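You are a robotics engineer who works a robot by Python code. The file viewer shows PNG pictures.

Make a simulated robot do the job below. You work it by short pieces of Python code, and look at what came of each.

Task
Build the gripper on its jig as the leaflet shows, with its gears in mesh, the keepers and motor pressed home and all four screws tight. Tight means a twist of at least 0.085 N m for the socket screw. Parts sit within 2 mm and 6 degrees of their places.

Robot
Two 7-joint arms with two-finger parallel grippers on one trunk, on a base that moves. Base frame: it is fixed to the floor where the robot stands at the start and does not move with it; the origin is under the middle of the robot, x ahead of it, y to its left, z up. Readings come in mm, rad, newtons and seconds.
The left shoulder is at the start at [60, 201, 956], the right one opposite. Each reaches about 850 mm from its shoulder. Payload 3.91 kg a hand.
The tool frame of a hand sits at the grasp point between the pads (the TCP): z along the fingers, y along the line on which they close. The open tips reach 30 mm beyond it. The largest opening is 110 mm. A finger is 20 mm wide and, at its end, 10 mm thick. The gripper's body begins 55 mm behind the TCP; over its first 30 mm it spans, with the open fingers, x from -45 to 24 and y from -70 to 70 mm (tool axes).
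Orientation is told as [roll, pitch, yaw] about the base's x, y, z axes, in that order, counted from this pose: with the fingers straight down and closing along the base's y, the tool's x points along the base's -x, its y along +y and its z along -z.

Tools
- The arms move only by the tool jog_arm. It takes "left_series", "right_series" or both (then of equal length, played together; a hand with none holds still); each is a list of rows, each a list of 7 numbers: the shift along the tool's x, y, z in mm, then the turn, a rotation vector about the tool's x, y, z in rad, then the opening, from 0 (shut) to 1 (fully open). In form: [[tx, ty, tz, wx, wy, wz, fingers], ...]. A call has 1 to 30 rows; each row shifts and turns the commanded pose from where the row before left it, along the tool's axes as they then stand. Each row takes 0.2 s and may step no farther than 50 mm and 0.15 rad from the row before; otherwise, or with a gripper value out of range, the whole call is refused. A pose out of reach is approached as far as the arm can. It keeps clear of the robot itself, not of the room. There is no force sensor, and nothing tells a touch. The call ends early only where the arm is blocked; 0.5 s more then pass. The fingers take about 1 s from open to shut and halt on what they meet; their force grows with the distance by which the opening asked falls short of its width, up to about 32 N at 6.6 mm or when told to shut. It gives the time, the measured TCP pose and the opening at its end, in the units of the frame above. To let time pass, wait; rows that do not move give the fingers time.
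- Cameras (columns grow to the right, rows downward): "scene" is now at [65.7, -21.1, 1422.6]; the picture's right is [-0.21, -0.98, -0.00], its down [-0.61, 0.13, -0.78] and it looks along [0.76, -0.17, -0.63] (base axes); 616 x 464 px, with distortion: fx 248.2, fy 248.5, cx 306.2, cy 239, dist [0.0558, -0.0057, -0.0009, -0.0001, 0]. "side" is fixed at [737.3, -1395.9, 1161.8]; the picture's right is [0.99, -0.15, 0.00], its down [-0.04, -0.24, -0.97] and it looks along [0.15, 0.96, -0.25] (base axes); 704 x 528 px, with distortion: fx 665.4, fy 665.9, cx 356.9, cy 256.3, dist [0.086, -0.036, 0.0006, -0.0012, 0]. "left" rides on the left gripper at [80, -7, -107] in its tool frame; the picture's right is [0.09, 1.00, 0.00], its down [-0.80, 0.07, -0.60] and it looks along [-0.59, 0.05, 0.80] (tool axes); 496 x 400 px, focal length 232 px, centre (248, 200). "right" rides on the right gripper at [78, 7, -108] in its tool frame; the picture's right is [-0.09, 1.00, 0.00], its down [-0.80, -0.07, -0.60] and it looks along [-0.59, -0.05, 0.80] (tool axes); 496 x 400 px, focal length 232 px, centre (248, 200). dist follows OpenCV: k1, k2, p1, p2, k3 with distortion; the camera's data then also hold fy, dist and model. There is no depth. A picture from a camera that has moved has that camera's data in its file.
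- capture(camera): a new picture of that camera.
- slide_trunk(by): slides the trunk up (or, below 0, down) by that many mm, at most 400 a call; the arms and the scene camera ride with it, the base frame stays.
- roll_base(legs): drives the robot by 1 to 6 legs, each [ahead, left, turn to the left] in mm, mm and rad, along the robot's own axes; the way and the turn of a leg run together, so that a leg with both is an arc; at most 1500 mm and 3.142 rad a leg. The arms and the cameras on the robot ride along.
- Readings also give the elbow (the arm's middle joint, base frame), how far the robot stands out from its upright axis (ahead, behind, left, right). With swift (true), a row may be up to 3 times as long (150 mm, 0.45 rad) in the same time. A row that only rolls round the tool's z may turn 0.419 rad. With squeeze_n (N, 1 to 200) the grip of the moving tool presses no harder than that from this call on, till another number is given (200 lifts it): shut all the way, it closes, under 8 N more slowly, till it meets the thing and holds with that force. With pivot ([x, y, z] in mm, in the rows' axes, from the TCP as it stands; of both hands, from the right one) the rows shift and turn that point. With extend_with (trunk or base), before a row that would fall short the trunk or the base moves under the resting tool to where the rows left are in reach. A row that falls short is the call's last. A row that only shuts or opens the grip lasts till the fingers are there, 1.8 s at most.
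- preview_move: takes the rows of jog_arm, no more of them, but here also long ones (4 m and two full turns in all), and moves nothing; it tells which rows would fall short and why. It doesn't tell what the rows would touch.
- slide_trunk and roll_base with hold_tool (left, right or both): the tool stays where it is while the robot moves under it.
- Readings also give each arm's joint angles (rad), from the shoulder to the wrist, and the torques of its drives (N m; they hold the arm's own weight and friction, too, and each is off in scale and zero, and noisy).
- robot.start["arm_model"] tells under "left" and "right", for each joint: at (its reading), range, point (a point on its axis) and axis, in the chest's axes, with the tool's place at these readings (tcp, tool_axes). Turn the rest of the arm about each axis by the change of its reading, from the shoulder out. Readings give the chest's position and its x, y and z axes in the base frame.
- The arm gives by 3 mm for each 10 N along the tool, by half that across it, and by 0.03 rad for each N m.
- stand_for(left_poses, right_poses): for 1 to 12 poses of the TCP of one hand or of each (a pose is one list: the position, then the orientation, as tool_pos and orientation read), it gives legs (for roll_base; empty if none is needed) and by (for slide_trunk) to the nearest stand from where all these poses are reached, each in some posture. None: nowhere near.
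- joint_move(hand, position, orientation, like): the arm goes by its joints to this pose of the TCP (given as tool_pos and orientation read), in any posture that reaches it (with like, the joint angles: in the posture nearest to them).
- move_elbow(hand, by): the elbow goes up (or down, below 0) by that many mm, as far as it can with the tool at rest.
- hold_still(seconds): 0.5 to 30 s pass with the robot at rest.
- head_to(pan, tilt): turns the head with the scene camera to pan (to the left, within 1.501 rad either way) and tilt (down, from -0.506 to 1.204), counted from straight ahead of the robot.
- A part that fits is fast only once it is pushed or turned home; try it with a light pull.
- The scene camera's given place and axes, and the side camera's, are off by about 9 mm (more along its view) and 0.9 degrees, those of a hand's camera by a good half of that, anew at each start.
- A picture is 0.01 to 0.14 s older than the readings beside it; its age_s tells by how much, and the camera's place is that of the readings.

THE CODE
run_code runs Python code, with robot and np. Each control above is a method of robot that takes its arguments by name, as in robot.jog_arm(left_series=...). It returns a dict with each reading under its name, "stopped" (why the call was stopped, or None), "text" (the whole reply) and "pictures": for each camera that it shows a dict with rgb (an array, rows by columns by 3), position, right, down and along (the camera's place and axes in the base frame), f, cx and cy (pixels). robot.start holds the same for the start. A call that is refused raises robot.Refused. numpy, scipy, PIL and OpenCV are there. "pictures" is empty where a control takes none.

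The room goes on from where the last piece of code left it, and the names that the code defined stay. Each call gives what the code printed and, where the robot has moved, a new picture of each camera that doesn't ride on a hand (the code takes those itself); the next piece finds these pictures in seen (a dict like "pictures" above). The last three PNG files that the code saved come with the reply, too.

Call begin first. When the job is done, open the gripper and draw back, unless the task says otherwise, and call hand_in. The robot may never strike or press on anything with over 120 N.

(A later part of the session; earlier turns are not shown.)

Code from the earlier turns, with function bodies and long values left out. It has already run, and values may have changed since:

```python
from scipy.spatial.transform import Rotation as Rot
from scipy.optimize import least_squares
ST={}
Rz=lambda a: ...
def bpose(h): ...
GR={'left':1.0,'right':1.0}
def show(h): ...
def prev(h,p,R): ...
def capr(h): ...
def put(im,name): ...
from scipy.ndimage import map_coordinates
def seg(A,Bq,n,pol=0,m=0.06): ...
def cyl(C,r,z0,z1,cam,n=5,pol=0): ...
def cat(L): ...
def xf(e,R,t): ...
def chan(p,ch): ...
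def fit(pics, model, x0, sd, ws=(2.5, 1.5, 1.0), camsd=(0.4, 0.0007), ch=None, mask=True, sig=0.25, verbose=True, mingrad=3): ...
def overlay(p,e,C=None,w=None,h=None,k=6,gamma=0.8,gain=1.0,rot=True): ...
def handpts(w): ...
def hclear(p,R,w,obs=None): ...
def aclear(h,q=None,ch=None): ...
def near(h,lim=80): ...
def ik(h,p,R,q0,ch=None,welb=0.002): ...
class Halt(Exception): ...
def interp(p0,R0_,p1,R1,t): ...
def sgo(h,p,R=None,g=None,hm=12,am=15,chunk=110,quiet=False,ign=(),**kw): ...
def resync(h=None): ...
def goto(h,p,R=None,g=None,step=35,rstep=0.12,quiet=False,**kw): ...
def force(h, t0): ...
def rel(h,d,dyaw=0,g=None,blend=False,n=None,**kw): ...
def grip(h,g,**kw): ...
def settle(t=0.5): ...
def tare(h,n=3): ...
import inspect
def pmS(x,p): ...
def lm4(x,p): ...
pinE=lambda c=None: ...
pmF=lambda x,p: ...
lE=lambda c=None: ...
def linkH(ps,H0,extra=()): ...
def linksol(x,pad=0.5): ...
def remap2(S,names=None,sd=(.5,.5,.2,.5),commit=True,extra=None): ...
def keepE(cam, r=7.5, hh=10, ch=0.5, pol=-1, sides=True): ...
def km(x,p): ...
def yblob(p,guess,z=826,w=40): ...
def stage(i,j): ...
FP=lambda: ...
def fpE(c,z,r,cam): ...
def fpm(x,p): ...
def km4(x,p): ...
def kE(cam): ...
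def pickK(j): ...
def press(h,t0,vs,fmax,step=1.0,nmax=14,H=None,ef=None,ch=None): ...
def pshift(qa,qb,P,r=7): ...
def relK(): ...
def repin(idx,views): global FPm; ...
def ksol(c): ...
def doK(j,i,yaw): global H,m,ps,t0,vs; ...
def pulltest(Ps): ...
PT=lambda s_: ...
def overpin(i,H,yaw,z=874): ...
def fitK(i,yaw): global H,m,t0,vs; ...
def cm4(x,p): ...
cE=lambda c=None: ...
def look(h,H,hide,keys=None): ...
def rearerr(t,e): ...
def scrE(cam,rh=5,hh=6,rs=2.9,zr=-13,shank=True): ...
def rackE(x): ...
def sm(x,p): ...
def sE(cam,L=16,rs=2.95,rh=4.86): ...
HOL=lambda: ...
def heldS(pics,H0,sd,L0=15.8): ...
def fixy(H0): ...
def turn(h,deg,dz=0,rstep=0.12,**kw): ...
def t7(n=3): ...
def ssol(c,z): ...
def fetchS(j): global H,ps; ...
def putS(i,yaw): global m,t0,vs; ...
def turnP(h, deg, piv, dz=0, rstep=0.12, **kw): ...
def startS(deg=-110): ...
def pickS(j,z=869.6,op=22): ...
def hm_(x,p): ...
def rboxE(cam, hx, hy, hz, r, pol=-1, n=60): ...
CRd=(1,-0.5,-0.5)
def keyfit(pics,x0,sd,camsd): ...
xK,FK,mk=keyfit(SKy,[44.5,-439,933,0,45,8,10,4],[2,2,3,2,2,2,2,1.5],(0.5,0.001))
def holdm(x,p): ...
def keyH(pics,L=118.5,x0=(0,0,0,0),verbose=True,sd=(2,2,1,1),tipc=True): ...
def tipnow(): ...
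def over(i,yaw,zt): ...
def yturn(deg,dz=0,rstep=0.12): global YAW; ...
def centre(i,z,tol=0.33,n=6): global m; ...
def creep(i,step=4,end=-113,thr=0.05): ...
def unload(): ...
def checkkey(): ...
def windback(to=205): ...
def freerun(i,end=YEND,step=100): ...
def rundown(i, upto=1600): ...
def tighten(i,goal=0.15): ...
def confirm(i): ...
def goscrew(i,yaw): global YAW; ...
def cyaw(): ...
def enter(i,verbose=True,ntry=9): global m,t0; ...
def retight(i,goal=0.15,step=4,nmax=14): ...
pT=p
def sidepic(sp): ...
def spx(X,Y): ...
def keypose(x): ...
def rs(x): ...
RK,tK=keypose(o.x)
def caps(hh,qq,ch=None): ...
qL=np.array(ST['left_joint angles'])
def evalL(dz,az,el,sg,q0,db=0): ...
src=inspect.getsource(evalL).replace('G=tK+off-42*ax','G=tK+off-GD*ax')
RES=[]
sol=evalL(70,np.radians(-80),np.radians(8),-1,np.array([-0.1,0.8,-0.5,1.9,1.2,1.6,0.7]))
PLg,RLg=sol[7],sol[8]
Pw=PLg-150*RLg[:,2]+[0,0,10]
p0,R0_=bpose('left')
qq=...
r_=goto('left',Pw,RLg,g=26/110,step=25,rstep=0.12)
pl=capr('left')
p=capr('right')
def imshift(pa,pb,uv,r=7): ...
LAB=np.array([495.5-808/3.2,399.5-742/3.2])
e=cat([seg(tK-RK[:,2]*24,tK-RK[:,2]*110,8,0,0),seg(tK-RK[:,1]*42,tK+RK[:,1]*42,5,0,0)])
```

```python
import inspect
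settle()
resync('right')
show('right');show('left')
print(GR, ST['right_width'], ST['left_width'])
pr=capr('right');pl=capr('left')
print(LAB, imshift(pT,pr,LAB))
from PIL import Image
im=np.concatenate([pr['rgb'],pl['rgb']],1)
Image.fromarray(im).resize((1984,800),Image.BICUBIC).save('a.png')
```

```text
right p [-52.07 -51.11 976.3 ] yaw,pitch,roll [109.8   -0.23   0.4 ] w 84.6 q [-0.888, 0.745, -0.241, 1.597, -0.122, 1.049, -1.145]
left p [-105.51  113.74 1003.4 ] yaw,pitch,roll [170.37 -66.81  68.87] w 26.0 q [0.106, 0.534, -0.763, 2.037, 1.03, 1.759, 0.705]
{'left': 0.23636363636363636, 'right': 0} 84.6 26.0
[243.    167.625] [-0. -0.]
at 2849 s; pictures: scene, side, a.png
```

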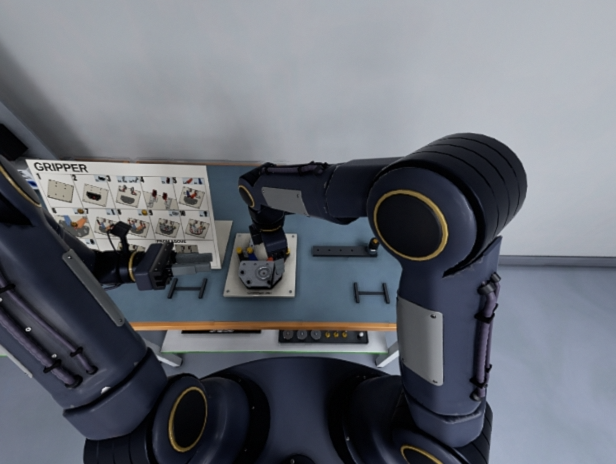

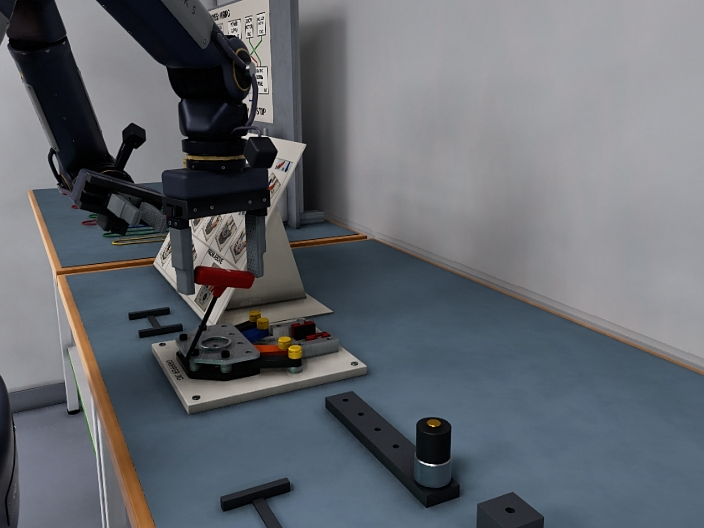

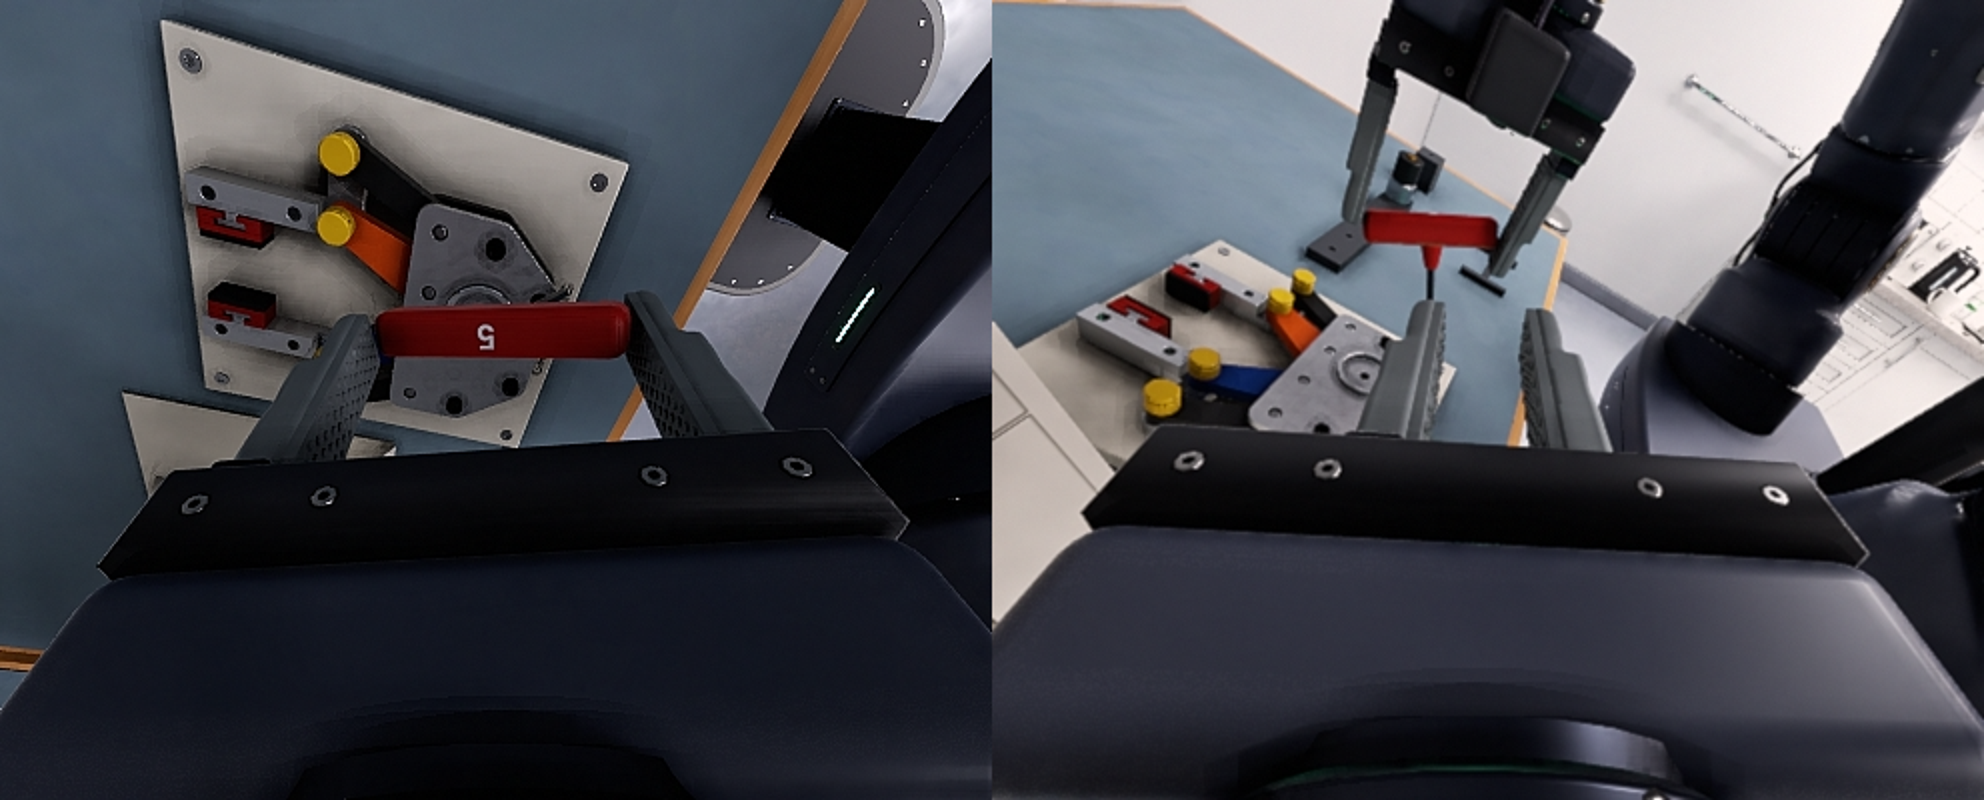

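```python
h='right'
t0=tare(h,2)
for dz in [2,3,5,10]:
    rel(h,[0,0,dz],step=2.5);settle()
    p_=capr(h);s=imshift(pT,p_,LAB)
    print(bpose(h)[0].round(2),ST['right_width'],s,force(h,t0).round(1))
    if np.abs(s).max()>0.6: print('moved');break
pr=capr('right');pl=capr('left')
im=np.concatenate([pr['rgb'],pl['rgb']],1)
Image.fromarray(im).resize((1984,800),Image.BICUBIC).save('a.png')
```

```text
[-52.32 -50.61 978.3 ] 84.6 [-0.  0.] [0.1 0.2 0.3]
[-51.28 -51.27 981.7 ] 84.6 [-0.01  0.  ] [0.2 0.1 0.3]
[-52.1  -50.26 986.6 ] 84.6 [-0.01 -0.  ] [0.  0.2 0.4]
[-51.78 -50.58 995.9 ] 84.6 [-0.01 -0.  ] [-0.   0.1  0.4]
at 2855 s; pictures: scene, side, a.png
```

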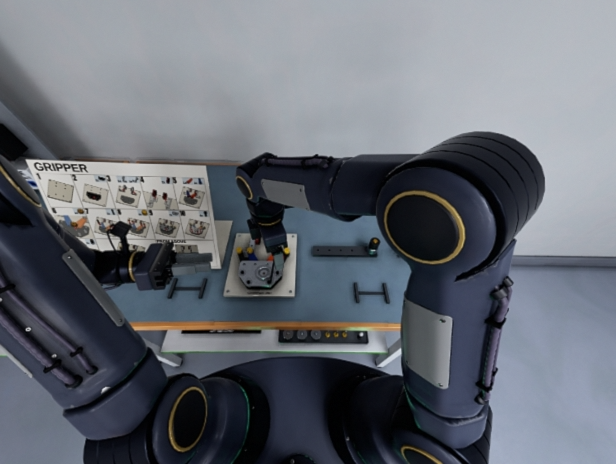

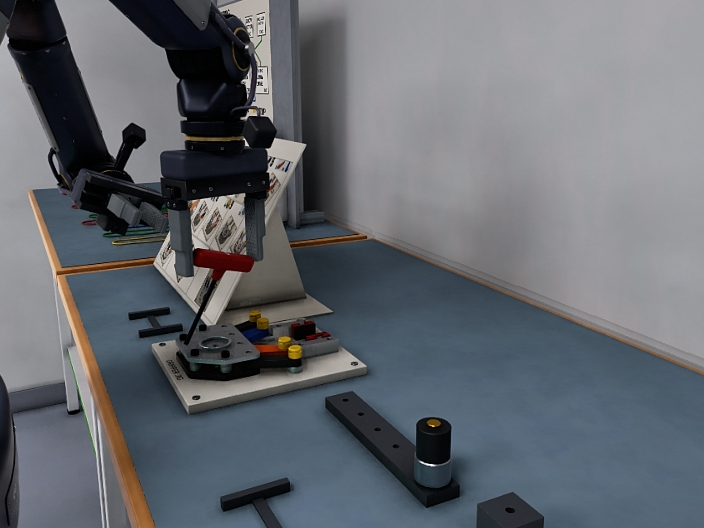

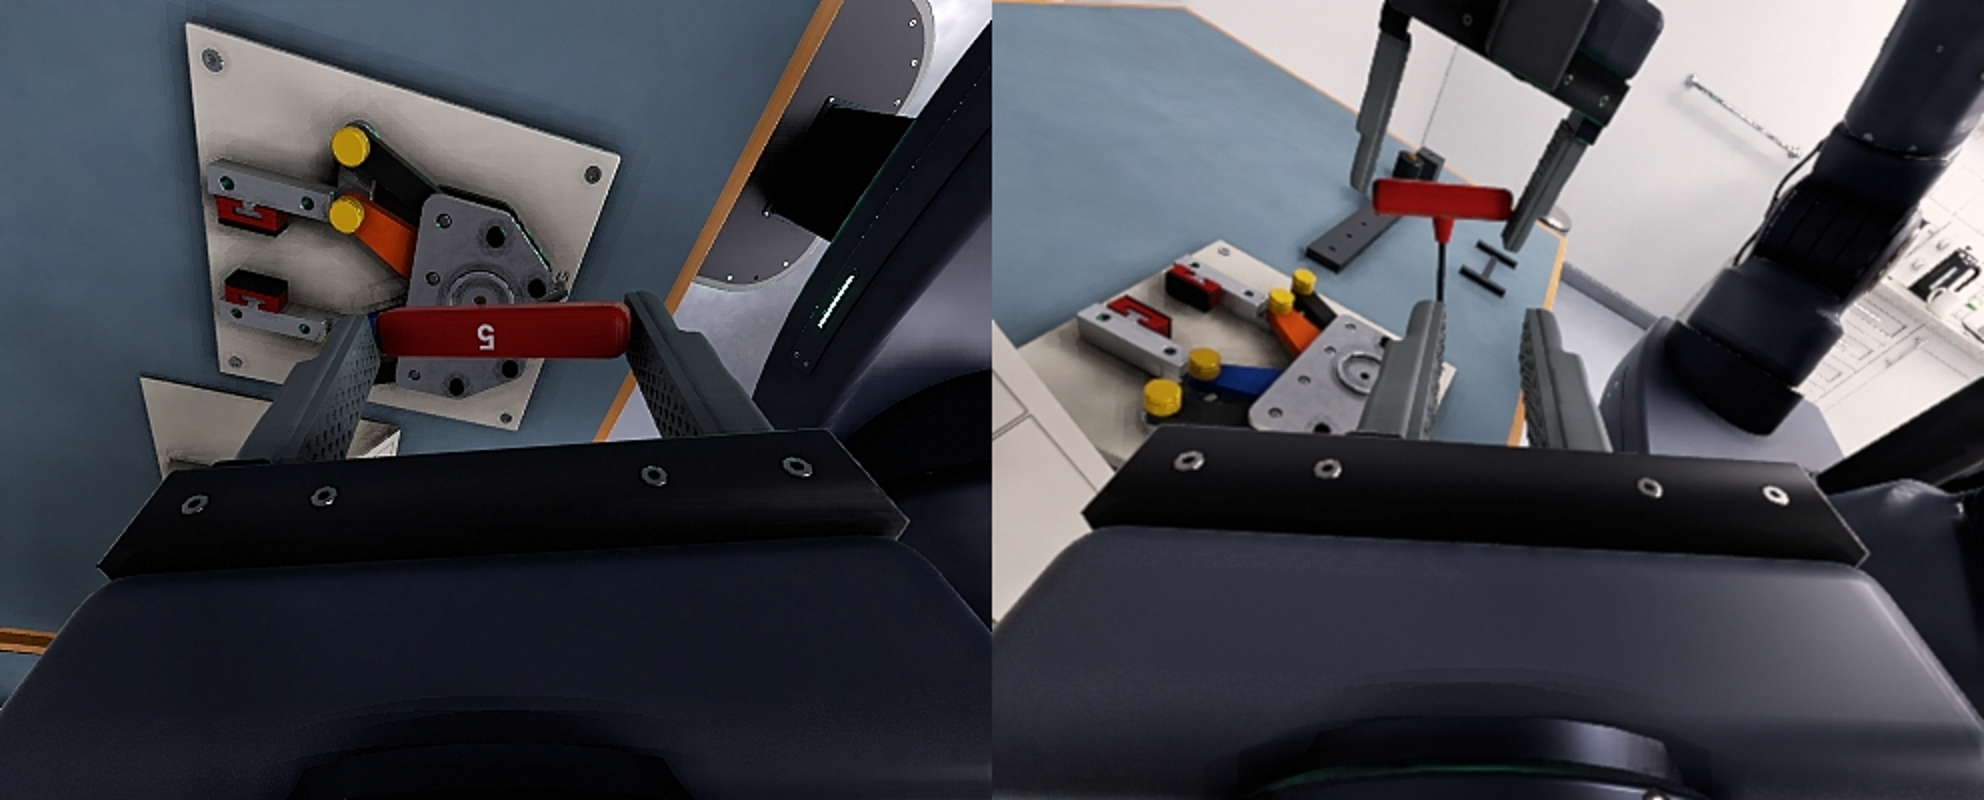

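```python
for dz in [25,25]:
    rel(h,[0,0,dz],step=5);settle()
    p_=capr(h);s=imshift(pT,p_,LAB)
    print(bpose(h)[0].round(2),ST['right_width'],s,force(h,t0).round(1))
    if np.abs(s).max()>0.6: raise Halt('moved')
resync('left')
Ppre=PLg-70*RLg[:,2]
print(Ppre)
sgo('left',Ppre,RLg,step=15)
settle()
pr=capr('right');pl=capr('left')
dK=bpose('right')[0]-np.array([-52.07,-51.11,976.3])
tK2=tK+dK
print(tK2)
im=np.concatenate([pr['rgb'],pl['rgb']],1)
Image.fromarray(im).resize((1984,800),Image.BICUBIC).save('a.png')
```

```text
[ -51.18  -50.67 1021.7 ] 84.6 [-0.01 -0.  ] [-0.1 -0.1  0.7]
[ -50.93  -49.91 1046.2 ] 84.6 [-0.01 -0.  ] [-0.2 -0.2  0.8]
[-90.344  37.392 981.906]
left p [-91.2   37.85 981.5 ] yaw,pitch,roll [171.06 -66.92  69.27] w 26.0 q [-0.009, 0.597, -0.654, 2.157, 1.211, 1.581, 0.651]
 arm {} hand {'leaflet': 75.8} elbow [-205.  175. 1308.] chest z 1045.0
[ -49.936  -53.593 1026.048]
at 2861 s; pictures: scene, side, a.png
```

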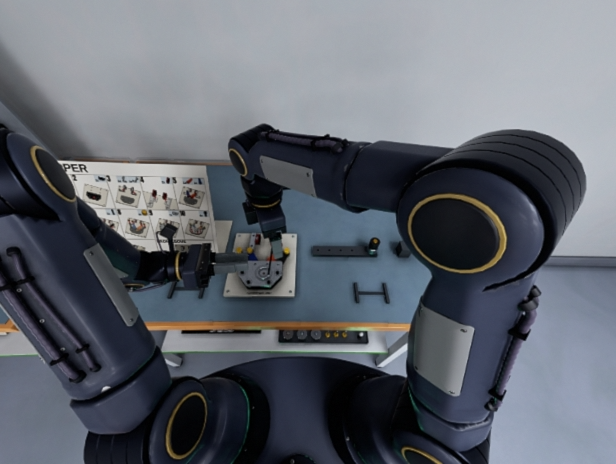

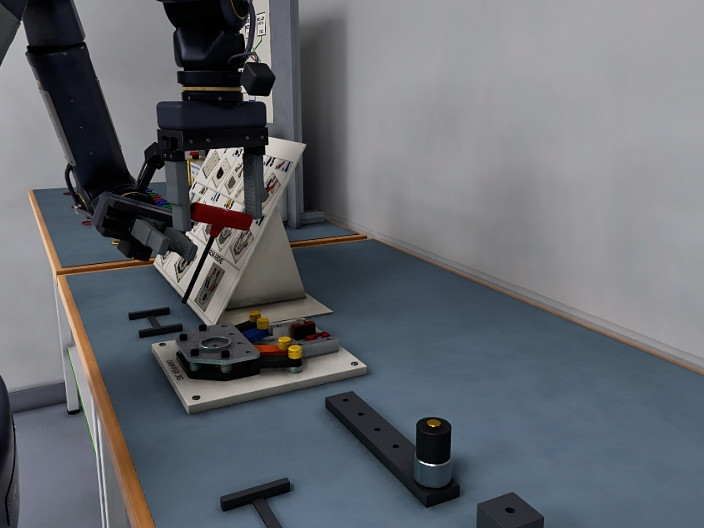

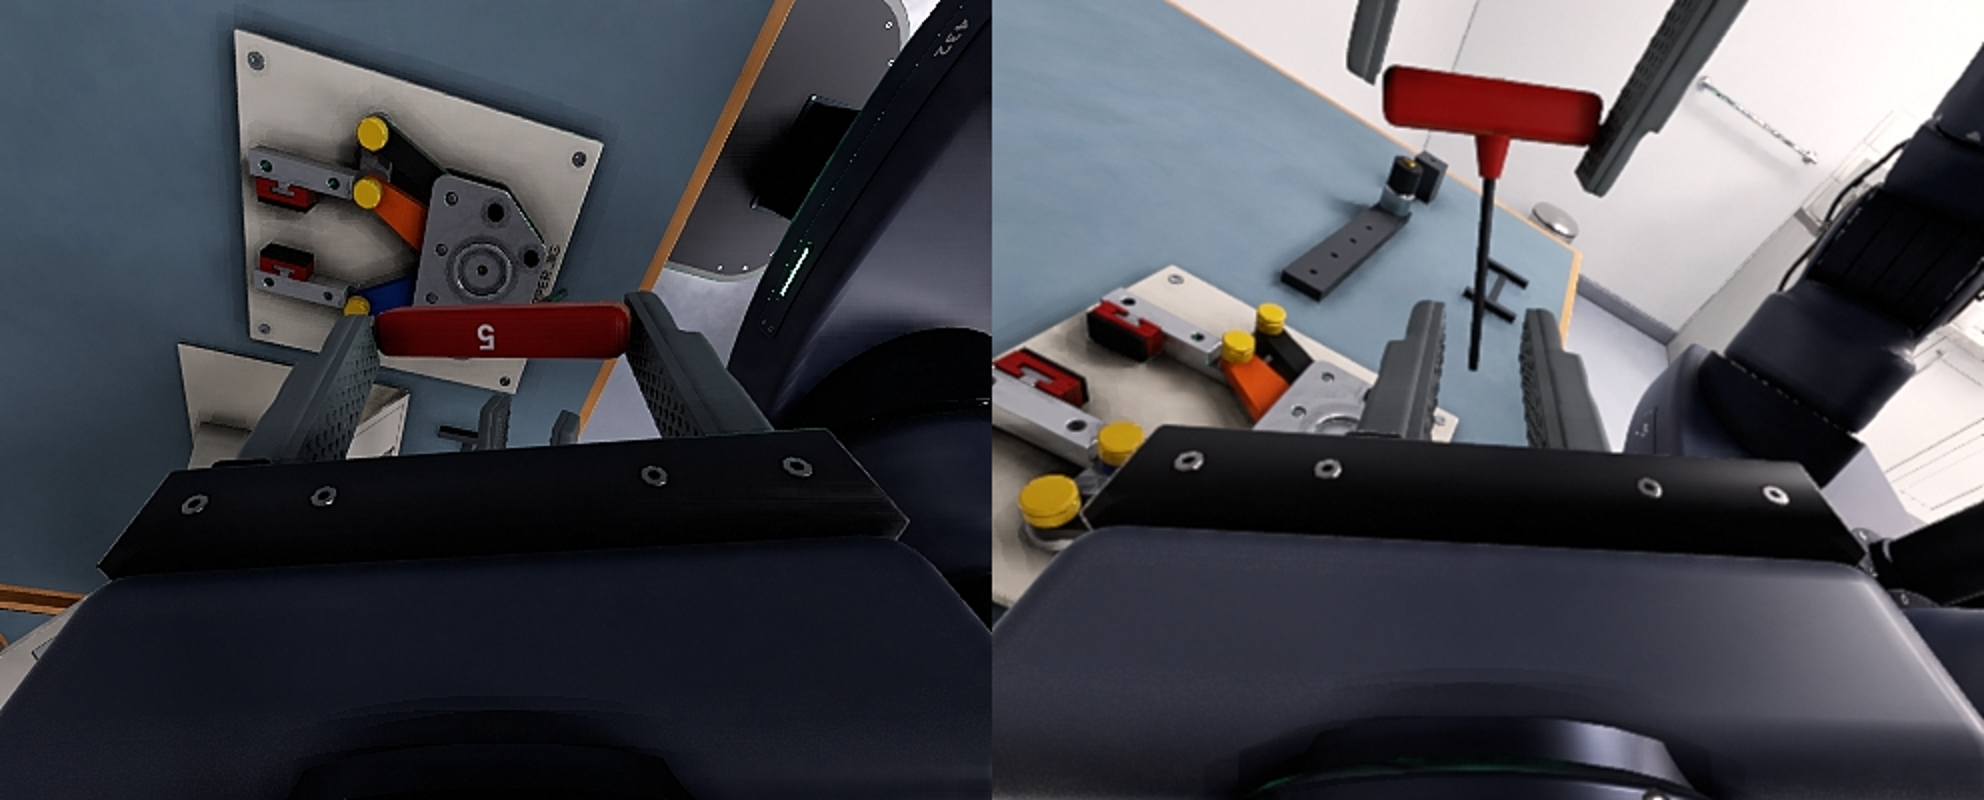

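```python
from scipy.spatial import ConvexHull
KD=np.array([42,8,9.25]);KR=3.0
try: print(xK)
except Exception as e: print(e)
def keyfit6(pics,R0_,t0_,sd=(2,2,2,0.05,0.05,0.05),camsd=(0.4,0.002),shaft=None,dims=None,ws=(4,2.5,1.5,1),verbose=True):
    TOP={};dims=dims if dims is not None else (42,8,9.25,3.0)
    hd=np.array(dims[:3]);r=dims[3]
    def PP(x): return R0_@Rot.from_rotvec(x[3:6]).as_matrix(),t0_+x[:3]
    def mk(x,p):
        R,t=PP(x);cam=(p['position']-t)@R
        if p['id'] not in TOP:
            C=np.array([[sx,sy,sz] for sx in(-1,1) for sy in(-1,1) for sz in(-1,1)])
            w=-cam/np.linalg.norm(cam);u=np.cross(w,[0.3,0.5,0.1]);u/=np.linalg.norm(u);v=np.cross(u,w);D_=C*(hd-r)-cam
            hull=ConvexHull(np.c_[D_@u,D_@v]/(D_@w)[:,None]).vertices;TOP[p['id']]=[(C[i],C[j]) for i,j in zip(hull,np.roll(hull,-1))]
        L=[]
        for A,Bq in TOP[p['id']]:
            k=10 if A[0]!=Bq[0] else 3;A=A*(hd-r);Bq=Bq*(hd-r);nn=np.cross(Bq-A,A-cam);nn/=np.linalg.norm(nn);nn*=np.sign(nn@A)
            L.append(seg(A+r*nn,Bq+r*nn,k,0,0.15))
        if shaft and p['id'] in shaft: L.append(cyl([0,0],2.6,*shaft[p['id']],cam,14,0))
        return xf(cat(L),R,t)
    x,F_,D=fit(pics,mk,np.zeros(6),sd,ws=ws,ch=CRd,camsd=camsd,verbose=verbose);return PP(x),F_,lambda p:mk(x,p)
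print(RK)
print(CRd)
e=xf(cat([seg([-42,0,0],[42,0,0],10,0,0),seg([0,0,0],[0,0,-110],12,0,0)]),RK,tK2)
o=overlay(pl,e,k=4,rot=False)
Image.fromarray(o).save('a.png')
```

```text
[  44.546 -439.937  932.631   -0.049   41.601    7.734    9.159    4.411]
[[-0.317 -0.859  0.402]
 [ 0.897 -0.409 -0.166]
 [ 0.307  0.308  0.901]]
(1, -0.5, -0.5)
at 2861 s; pictures: a.png
```

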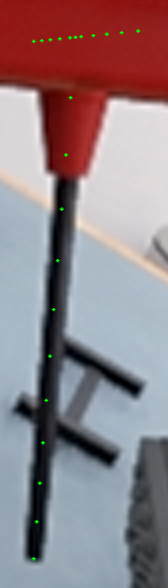

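```python
RK2=RK@Rz(np.pi/2)
DK=tuple(xK[4:8])
pl0=pl
rel('left',40*RLg[:,2],step=10);settle()
pl=capr('left');pr=capr('right')
(Rk,tk),F_,mk=keyfit6([pl0,pl,pr],RK2,tK2,dims=DK,shaft=None)
print(Rk.round(3),tk.round(2))
def shaftfit(pics,R0_,t0_,z0=-105,z1=-35,sd=(2,2,0.03,0.03)):
    def PP(x): 
        R=R0_@Rot.from_rotvec([x[2],x[3],0]).as_matrix();return R,t0_+R0_@np.array([x[0],x[1],0])
    def m_(x,p):
        R,t=PP(x);cam=(p['position']-t)@R
        return xf(cyl([0,0],2.6,z0,z1,cam,20,1),R,t)
    x,F_,D=fit(pics,m_,np.zeros(4),sd,camsd=None,ws=(4,2.5,1.5,1),mask=False);return PP(x),F_,lambda p:m_(x,p)
(Rs,ts),Fs,ms=shaftfit([pl0,pl],RK2,tK2)
pL,RL=bpose('left')
for nm,(R_,t_) in dict(handle=(Rk,tk),shaft=(Rs,ts),old=(RK2,tK2)).items():
    print(nm,[((t_+R_[:,2]*z-pL)@RL).round(1) for z in(-50,-62,-74)])
o1=overlay(F_[1],mk(F_[1]),k=4,rot=False);o2=overlay(Fs[1],ms(Fs[1]),k=4,rot=False)
Image.fromarray(o1).save('a.png');Image.fromarray(o2).save('b.png');Image.fromarray(pl['rgb']).resize((992,800),Image.BICUBIC).save('c.png')
```

```text
fit n 75 med 0.202 inl 0.81 
 x [-0.79 -1.29 -0.82  0.06  0.   -0.  ] 
 sd [0.29 0.34 0.28 0.   0.   0.  ]
[[-0.861  0.341  0.379]
 [-0.407 -0.907 -0.109]
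 [ 0.306 -0.247  0.919]] [ -50.73  -54.89 1025.22]
fit n 78 med 0.132 inl 0.95 
 x [ 1.15  2.12  0.04 -0.  ] 
 sd [0.38 1.56 0.02 0.01]
handle [array([12. , -0.7, 48.6]), array([ 0.1, -0.9, 48.1]), array([-11.9,  -1.2,  47.6])]
shaft [array([12.8, -0.2, 48.7]), array([ 0.9, -0.3, 47.9]), array([-11.1,  -0.4,  47.2])]
old [array([13.3, -0.6, 44.3]), array([ 1.3, -0.7, 43. ]), array([-10.6,  -0.7,  41.7])]
at 2863 s; pictures: scene, side, a.png, b.png, c.png
```

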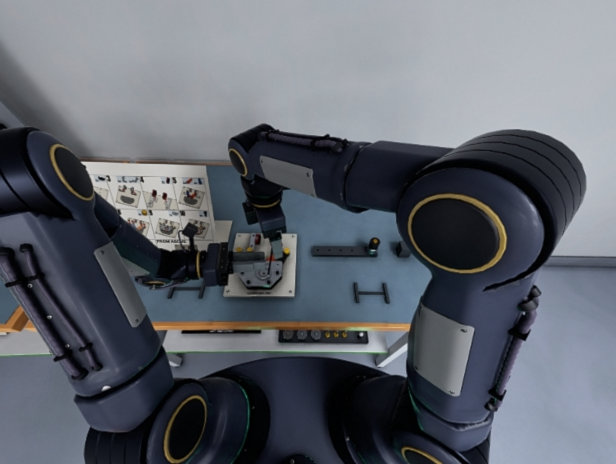

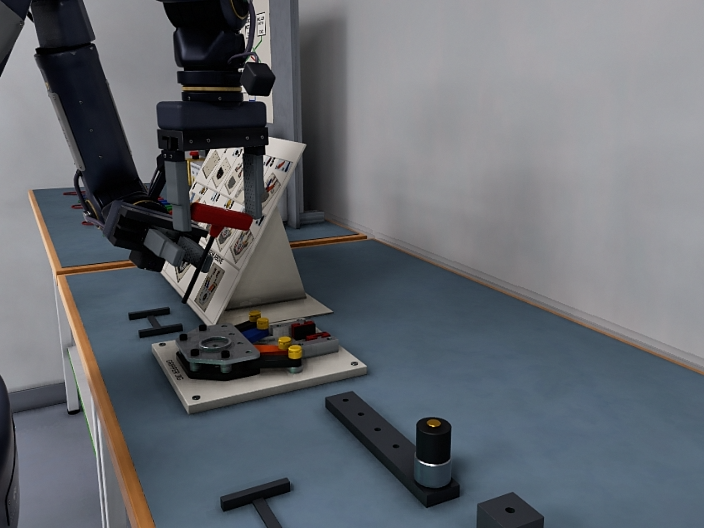

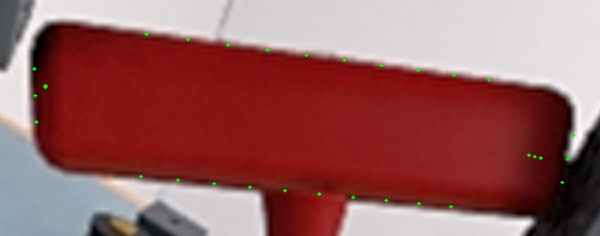

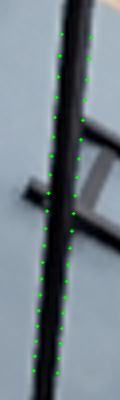

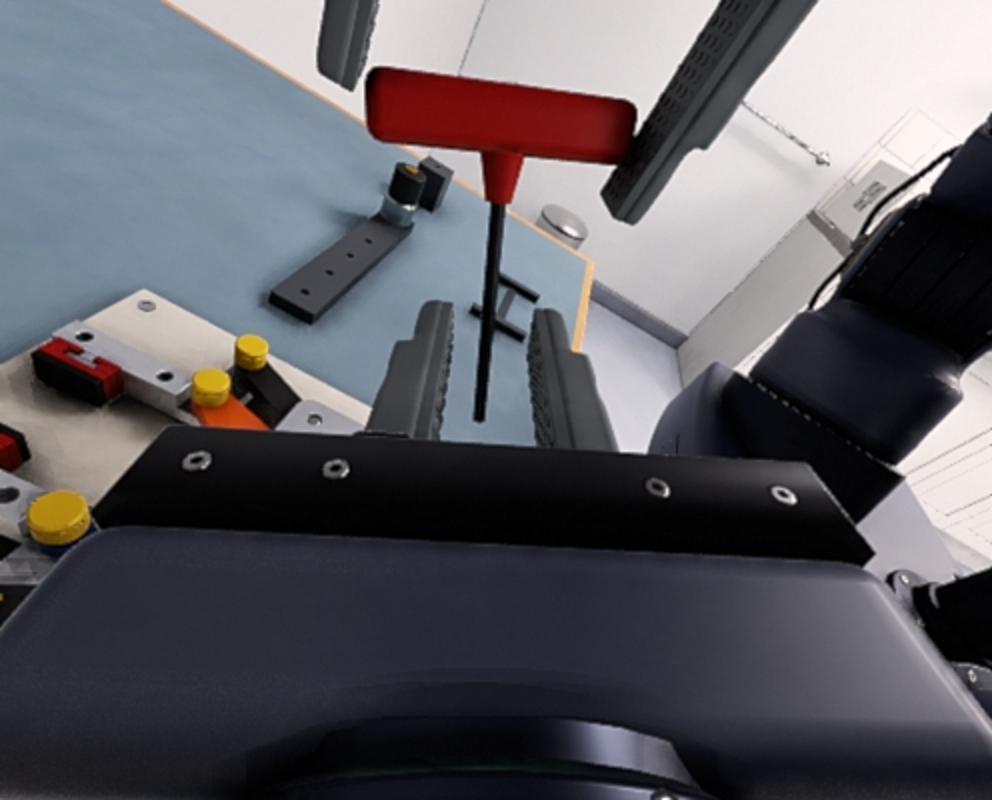

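```python
rel('left',RL@np.array([0,-0.5,36]),step=9);settle()
pl1=pl
pl=capr('left');pr=capr('right')
print(imshift(pT,pr,LAB))
(Rs,ts),Fs,ms=shaftfit([pl0,pl1,pl],Rs,ts,z0=-75,z1=-35)
pL,RL=bpose('left')
Q=[((ts+Rs[:,2]*z-pL)@RL).round(1) for z in(-50,-62,-74)];print(Q)
Image.fromarray(pl['rgb']).resize((992,800),Image.BICUBIC).save('a.png')
if abs(Q[1][1])>0.6:
    rel('left',RL@np.array([0,Q[1][1],0]));settle()
    pL,RL=bpose('left');print([((ts+Rs[:,2]*z-pL)@RL).round(1) for z in(-50,-62,-74)])
print(grip('left',10/110,squeeze_n=200));settle()
print(imshift(pT,capr('right'),LAB))
pl=capr('left')
Image.fromarray(pl['rgb']).resize((992,800),Image.BICUBIC).save('b.png')
```

```text
[-0.01  0.  ]
fit n 114 med 0.249 inl 0.68 
 x [ 0.55  3.38  0.04 -0.01] 
 sd [0.35 1.39 0.02 0.01]
[array([11.7,  0.2, 18.2]), array([-0.3,  0.1, 17.9]), array([-12.3,   0. ,  17.6])]
9.9
[-0.01  0.  ]
at 2866 s; pictures: scene, side, a.png, b.png
```

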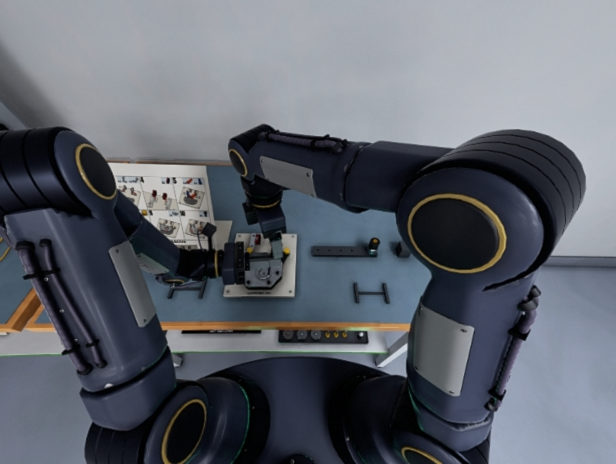

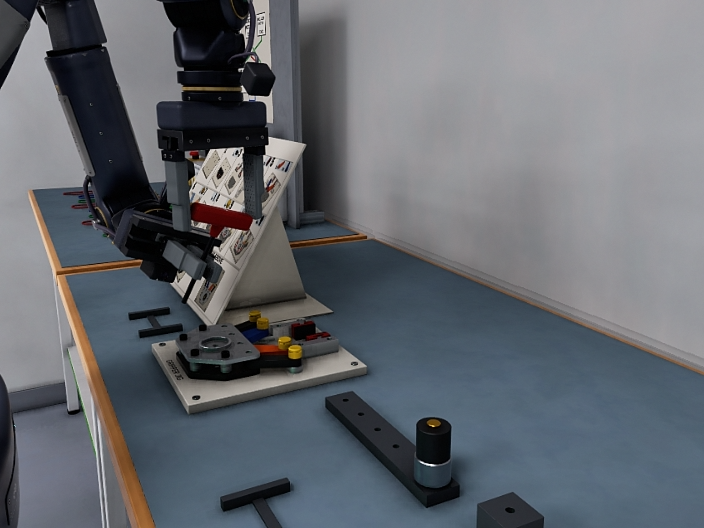

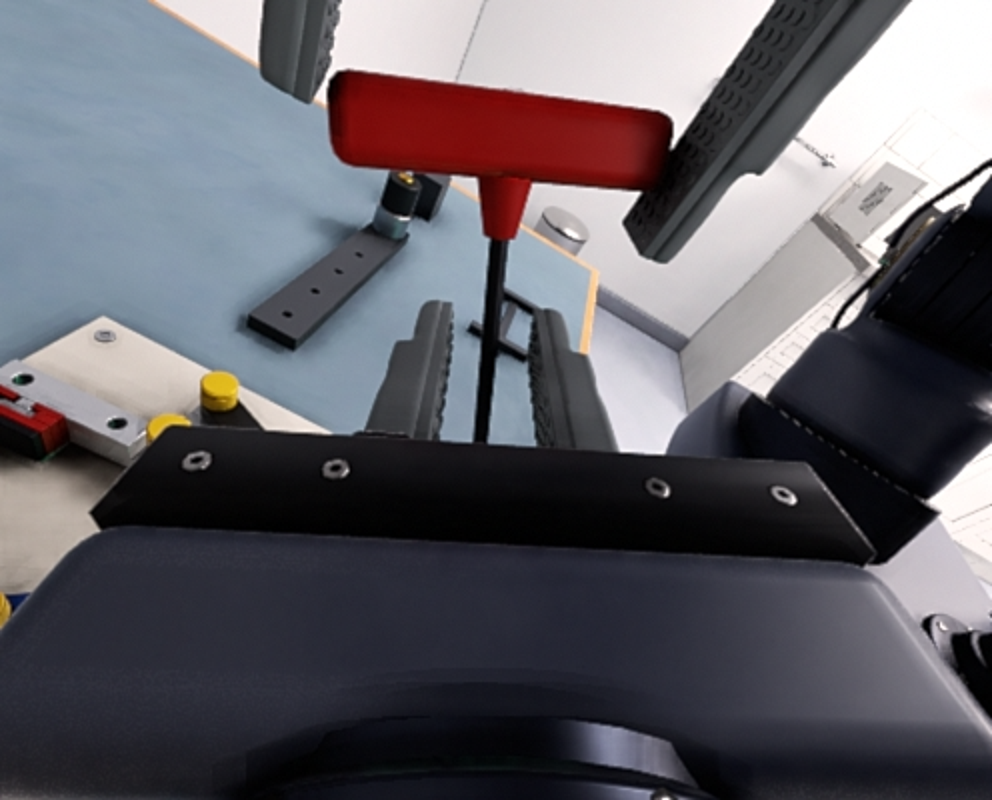

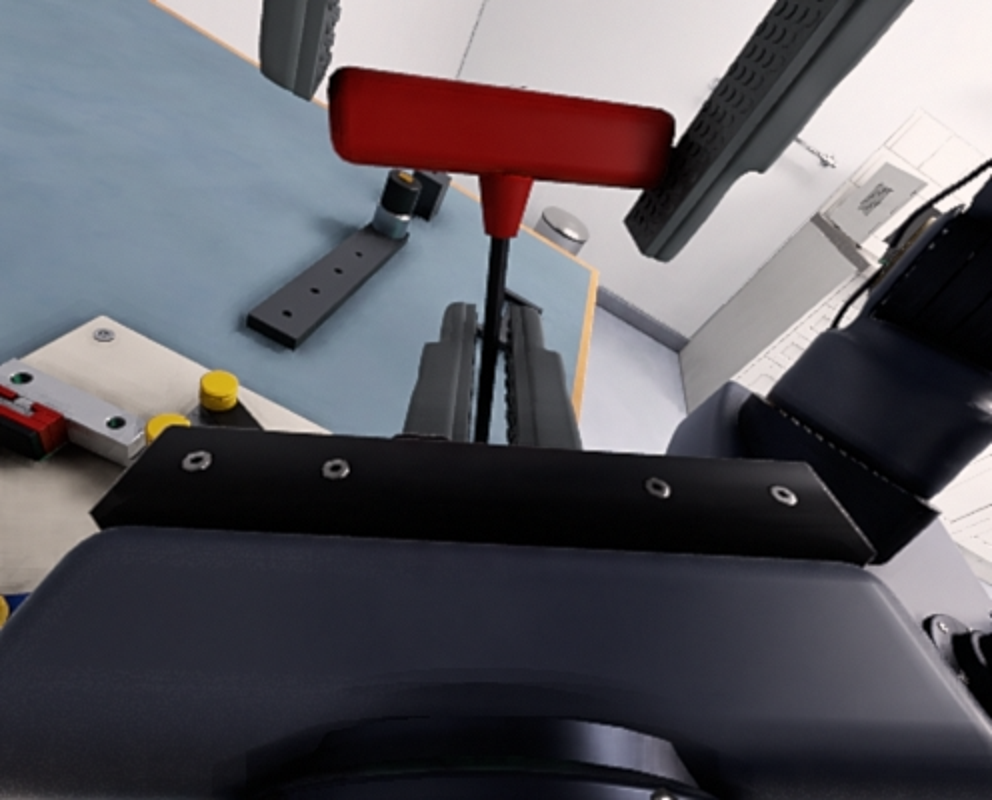

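```python
rel('left',RL@np.array([0,0,3]));settle()
print(grip('left',0));settle();settle()
print(ST['left_width'],ST['right_width'])
pr=capr('right');pl=capr('left')
print(imshift(pT,pr,LAB))
im=np.concatenate([pr['rgb'],pl['rgb']],1)
Image.fromarray(im).resize((1984,800),Image.BICUBIC).save('a.png')
```

```text
4.5
4.5 84.6
[-0.01 -0.02]
at 2869 s; pictures: scene, side, a.png
```

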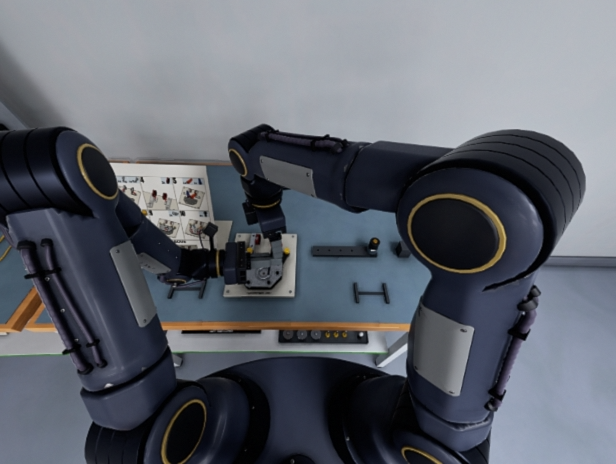

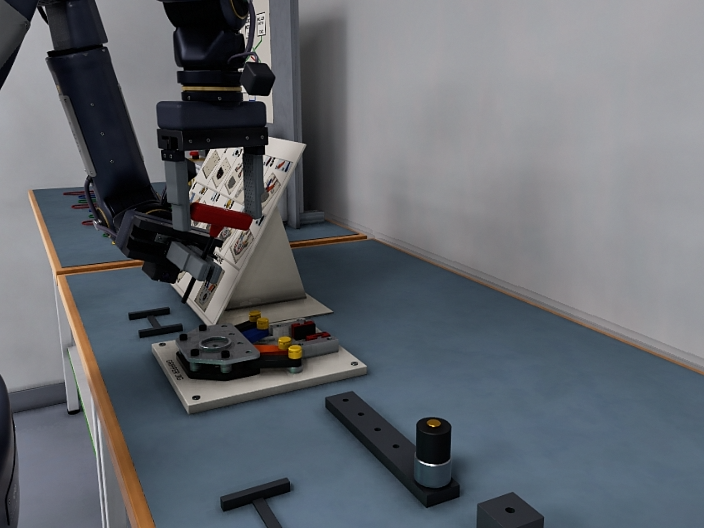

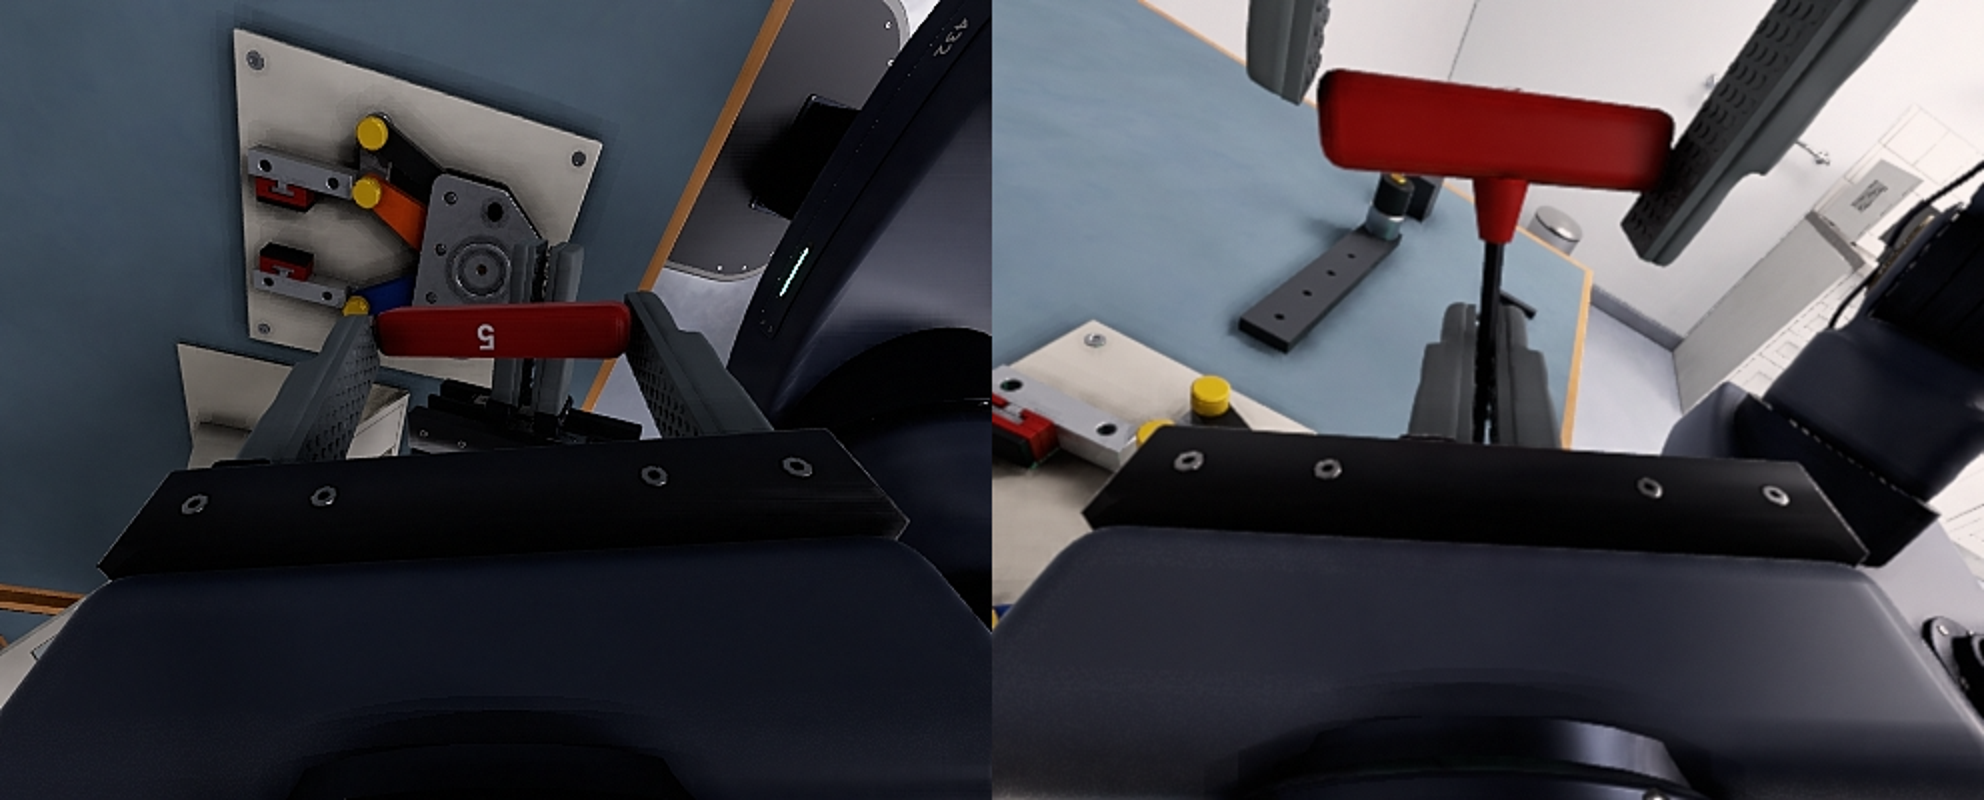

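```python
plH=pl
print(grip('right',106/110));settle();settle()
pr=capr('right');pl=capr('left')
print(ST['left_width'],imshift(pT,pr,LAB))
im=np.concatenate([pr['rgb'],pl['rgb']],1)
Image.fromarray(im).resize((1984,800),Image.BICUBIC).save('a.png')
(Rk,tk),F_,mk=keyfit6([pl,pr],Rk,tk,dims=DK,shaft=None)
print(Rk.round(3),tk.round(2))
pL,RL=bpose('left')
print((RL.T@Rk).round(3),(tk-pL)@RL)
```

```text
106.5
3.9 [ 0.01 -1.43]
fit n 45 med 0.266 inl 0.67 
 x [-0.08  1.03  0.25  0.03 -0.02 -0.09] 
 sd [0.3  0.34 0.31 0.01 0.   0.01]
[[-0.882  0.275  0.383]
 [-0.325 -0.943 -0.074]
 [ 0.34  -0.19   0.921]] [ -50.81  -53.86 1025.47]
[[-0.004 -0.012  1.   ]
 [ 0.994 -0.112  0.002]
 [ 0.112  0.994  0.013]] [61.503 -0.39  10.754]
at 2871 s; pictures: scene, side, a.png
```

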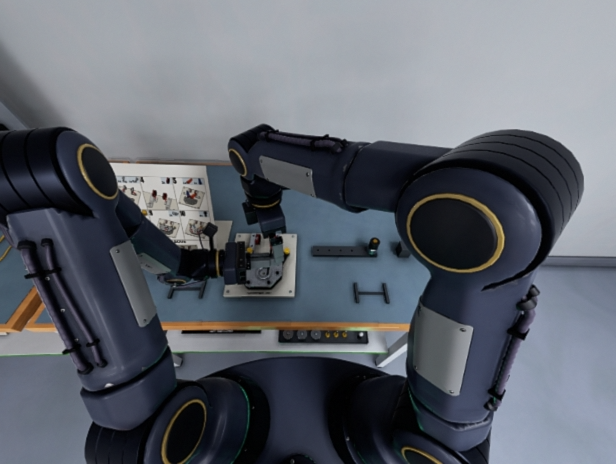

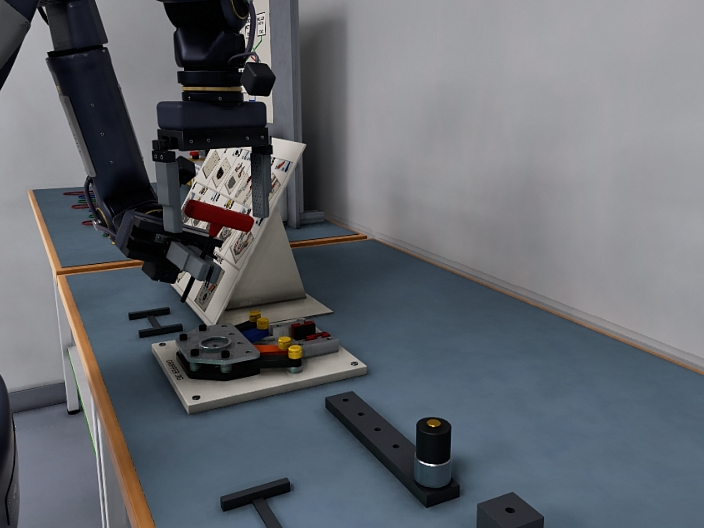

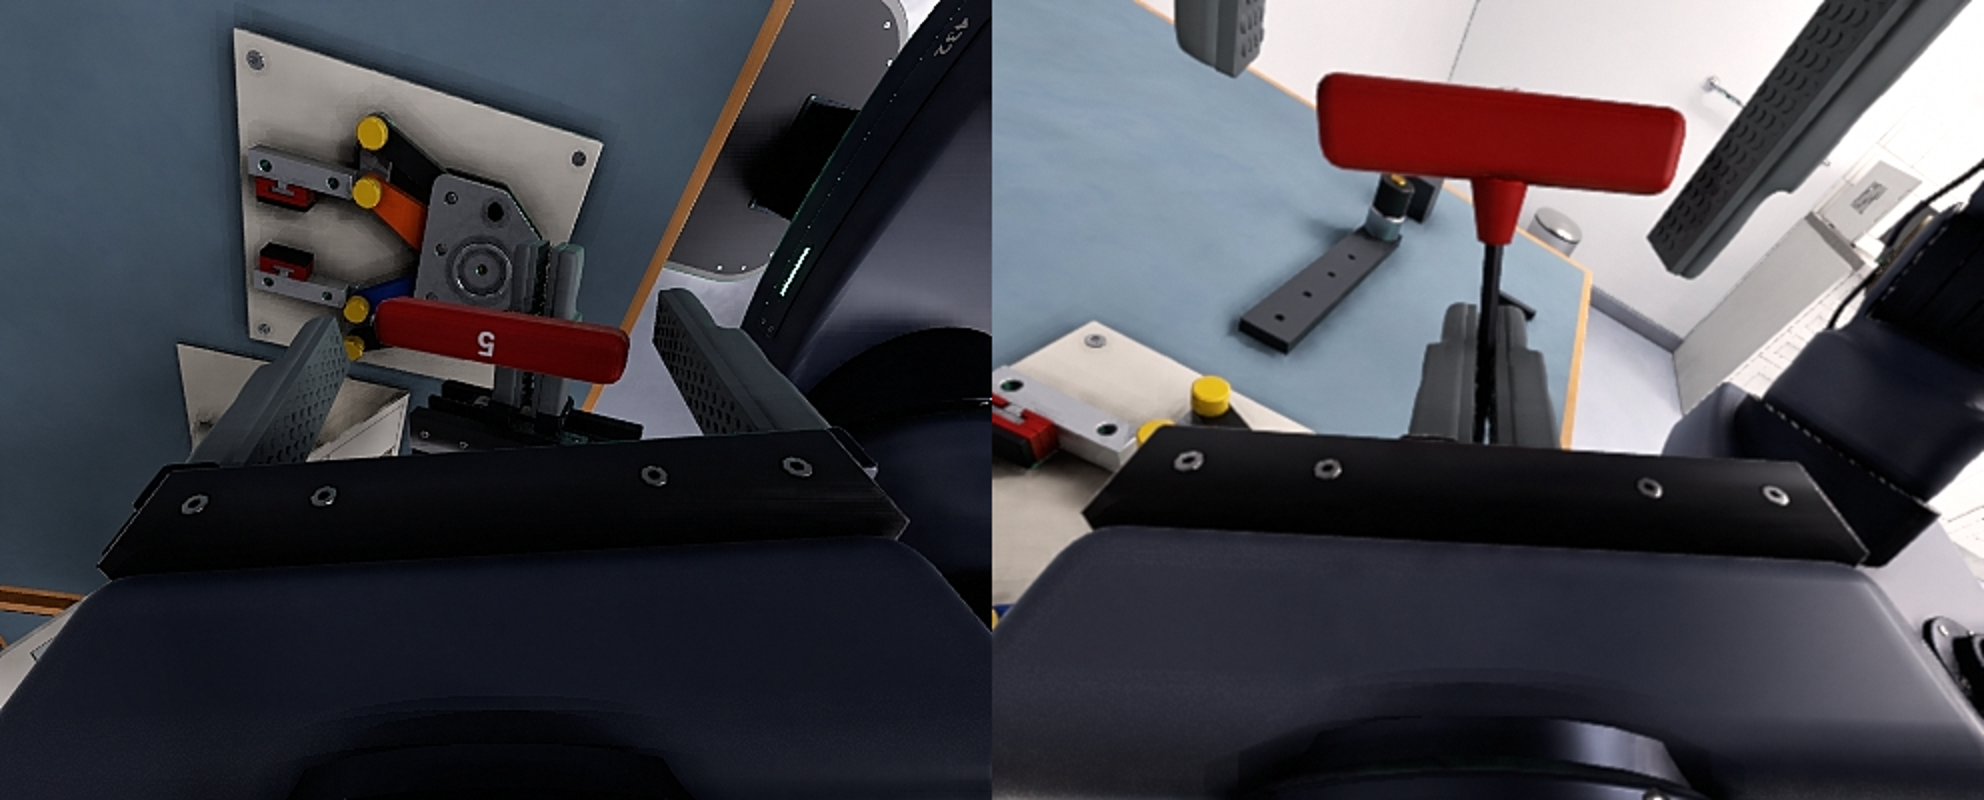

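```python
rel('right',[0,0,60],step=15);settle()
pr2=capr('right');pl=capr('left')
for it in range(3):
    (Rk,tk),F_,mk=keyfit6([pl,pr,pr2],Rk,tk,dims=DK,shaft=None,sd=(2,2,2,0.05,0.05,0.15),ws=(6,4,2.5,1.5,1),verbose=it==2)
print(Rk.round(3),tk.round(2))
pL,RL=bpose('left')
HL=(RL.T@Rk,(tk-pL)@RL)
print(HL[0].round(3),HL[1])
oo=[overlay(f,mk(f),k=4,rot=False) for f in F_]
W=max(o.shape[1] for o in oo)
Image.fromarray(np.concatenate([np.pad(o,((0,4),(0,W-o.shape[1]),(0,0))) for o in oo],0)).save('a.png')
# upright pose of the left hand
ax=np.cross(Rk[:,2],[0,0,1]);Rup=Rot.from_rotvec(ax/np.linalg.norm(ax)*np.arccos(Rk[2,2])).as_matrix()
RL2=Rup@RL;Rk_up=Rup@Rk
print(RL2.round(3),np.degrees(np.arctan2(Rk_up[1,0],Rk_up[0,0])))
pL2=np.array([-70,-45,1030.])-RL2@HL[1];print(pL2)
q,e=ik('left',pL2,RL2,np.array(ST['left_joint angles']),welb=0);print(q,e,aclear('left',q),hclear(pL2,RL2,5))
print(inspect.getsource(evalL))
```

```text
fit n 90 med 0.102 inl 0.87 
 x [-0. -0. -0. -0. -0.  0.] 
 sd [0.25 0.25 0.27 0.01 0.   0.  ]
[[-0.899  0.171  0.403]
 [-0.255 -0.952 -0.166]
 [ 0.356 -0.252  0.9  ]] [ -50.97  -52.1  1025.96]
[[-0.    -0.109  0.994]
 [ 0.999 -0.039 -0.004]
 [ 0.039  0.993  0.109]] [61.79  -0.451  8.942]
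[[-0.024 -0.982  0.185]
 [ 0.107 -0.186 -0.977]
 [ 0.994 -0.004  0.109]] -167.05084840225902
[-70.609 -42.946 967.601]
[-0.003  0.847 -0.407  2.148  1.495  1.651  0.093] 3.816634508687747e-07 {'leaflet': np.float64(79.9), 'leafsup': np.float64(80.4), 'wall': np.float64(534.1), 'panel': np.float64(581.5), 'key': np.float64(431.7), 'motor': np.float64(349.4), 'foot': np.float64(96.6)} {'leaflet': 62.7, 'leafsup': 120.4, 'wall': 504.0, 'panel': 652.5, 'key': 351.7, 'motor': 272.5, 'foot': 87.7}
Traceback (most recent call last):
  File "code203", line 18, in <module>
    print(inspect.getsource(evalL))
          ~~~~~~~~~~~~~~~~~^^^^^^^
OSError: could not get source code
at 2872 s; pictures: scene, side, a.png
```

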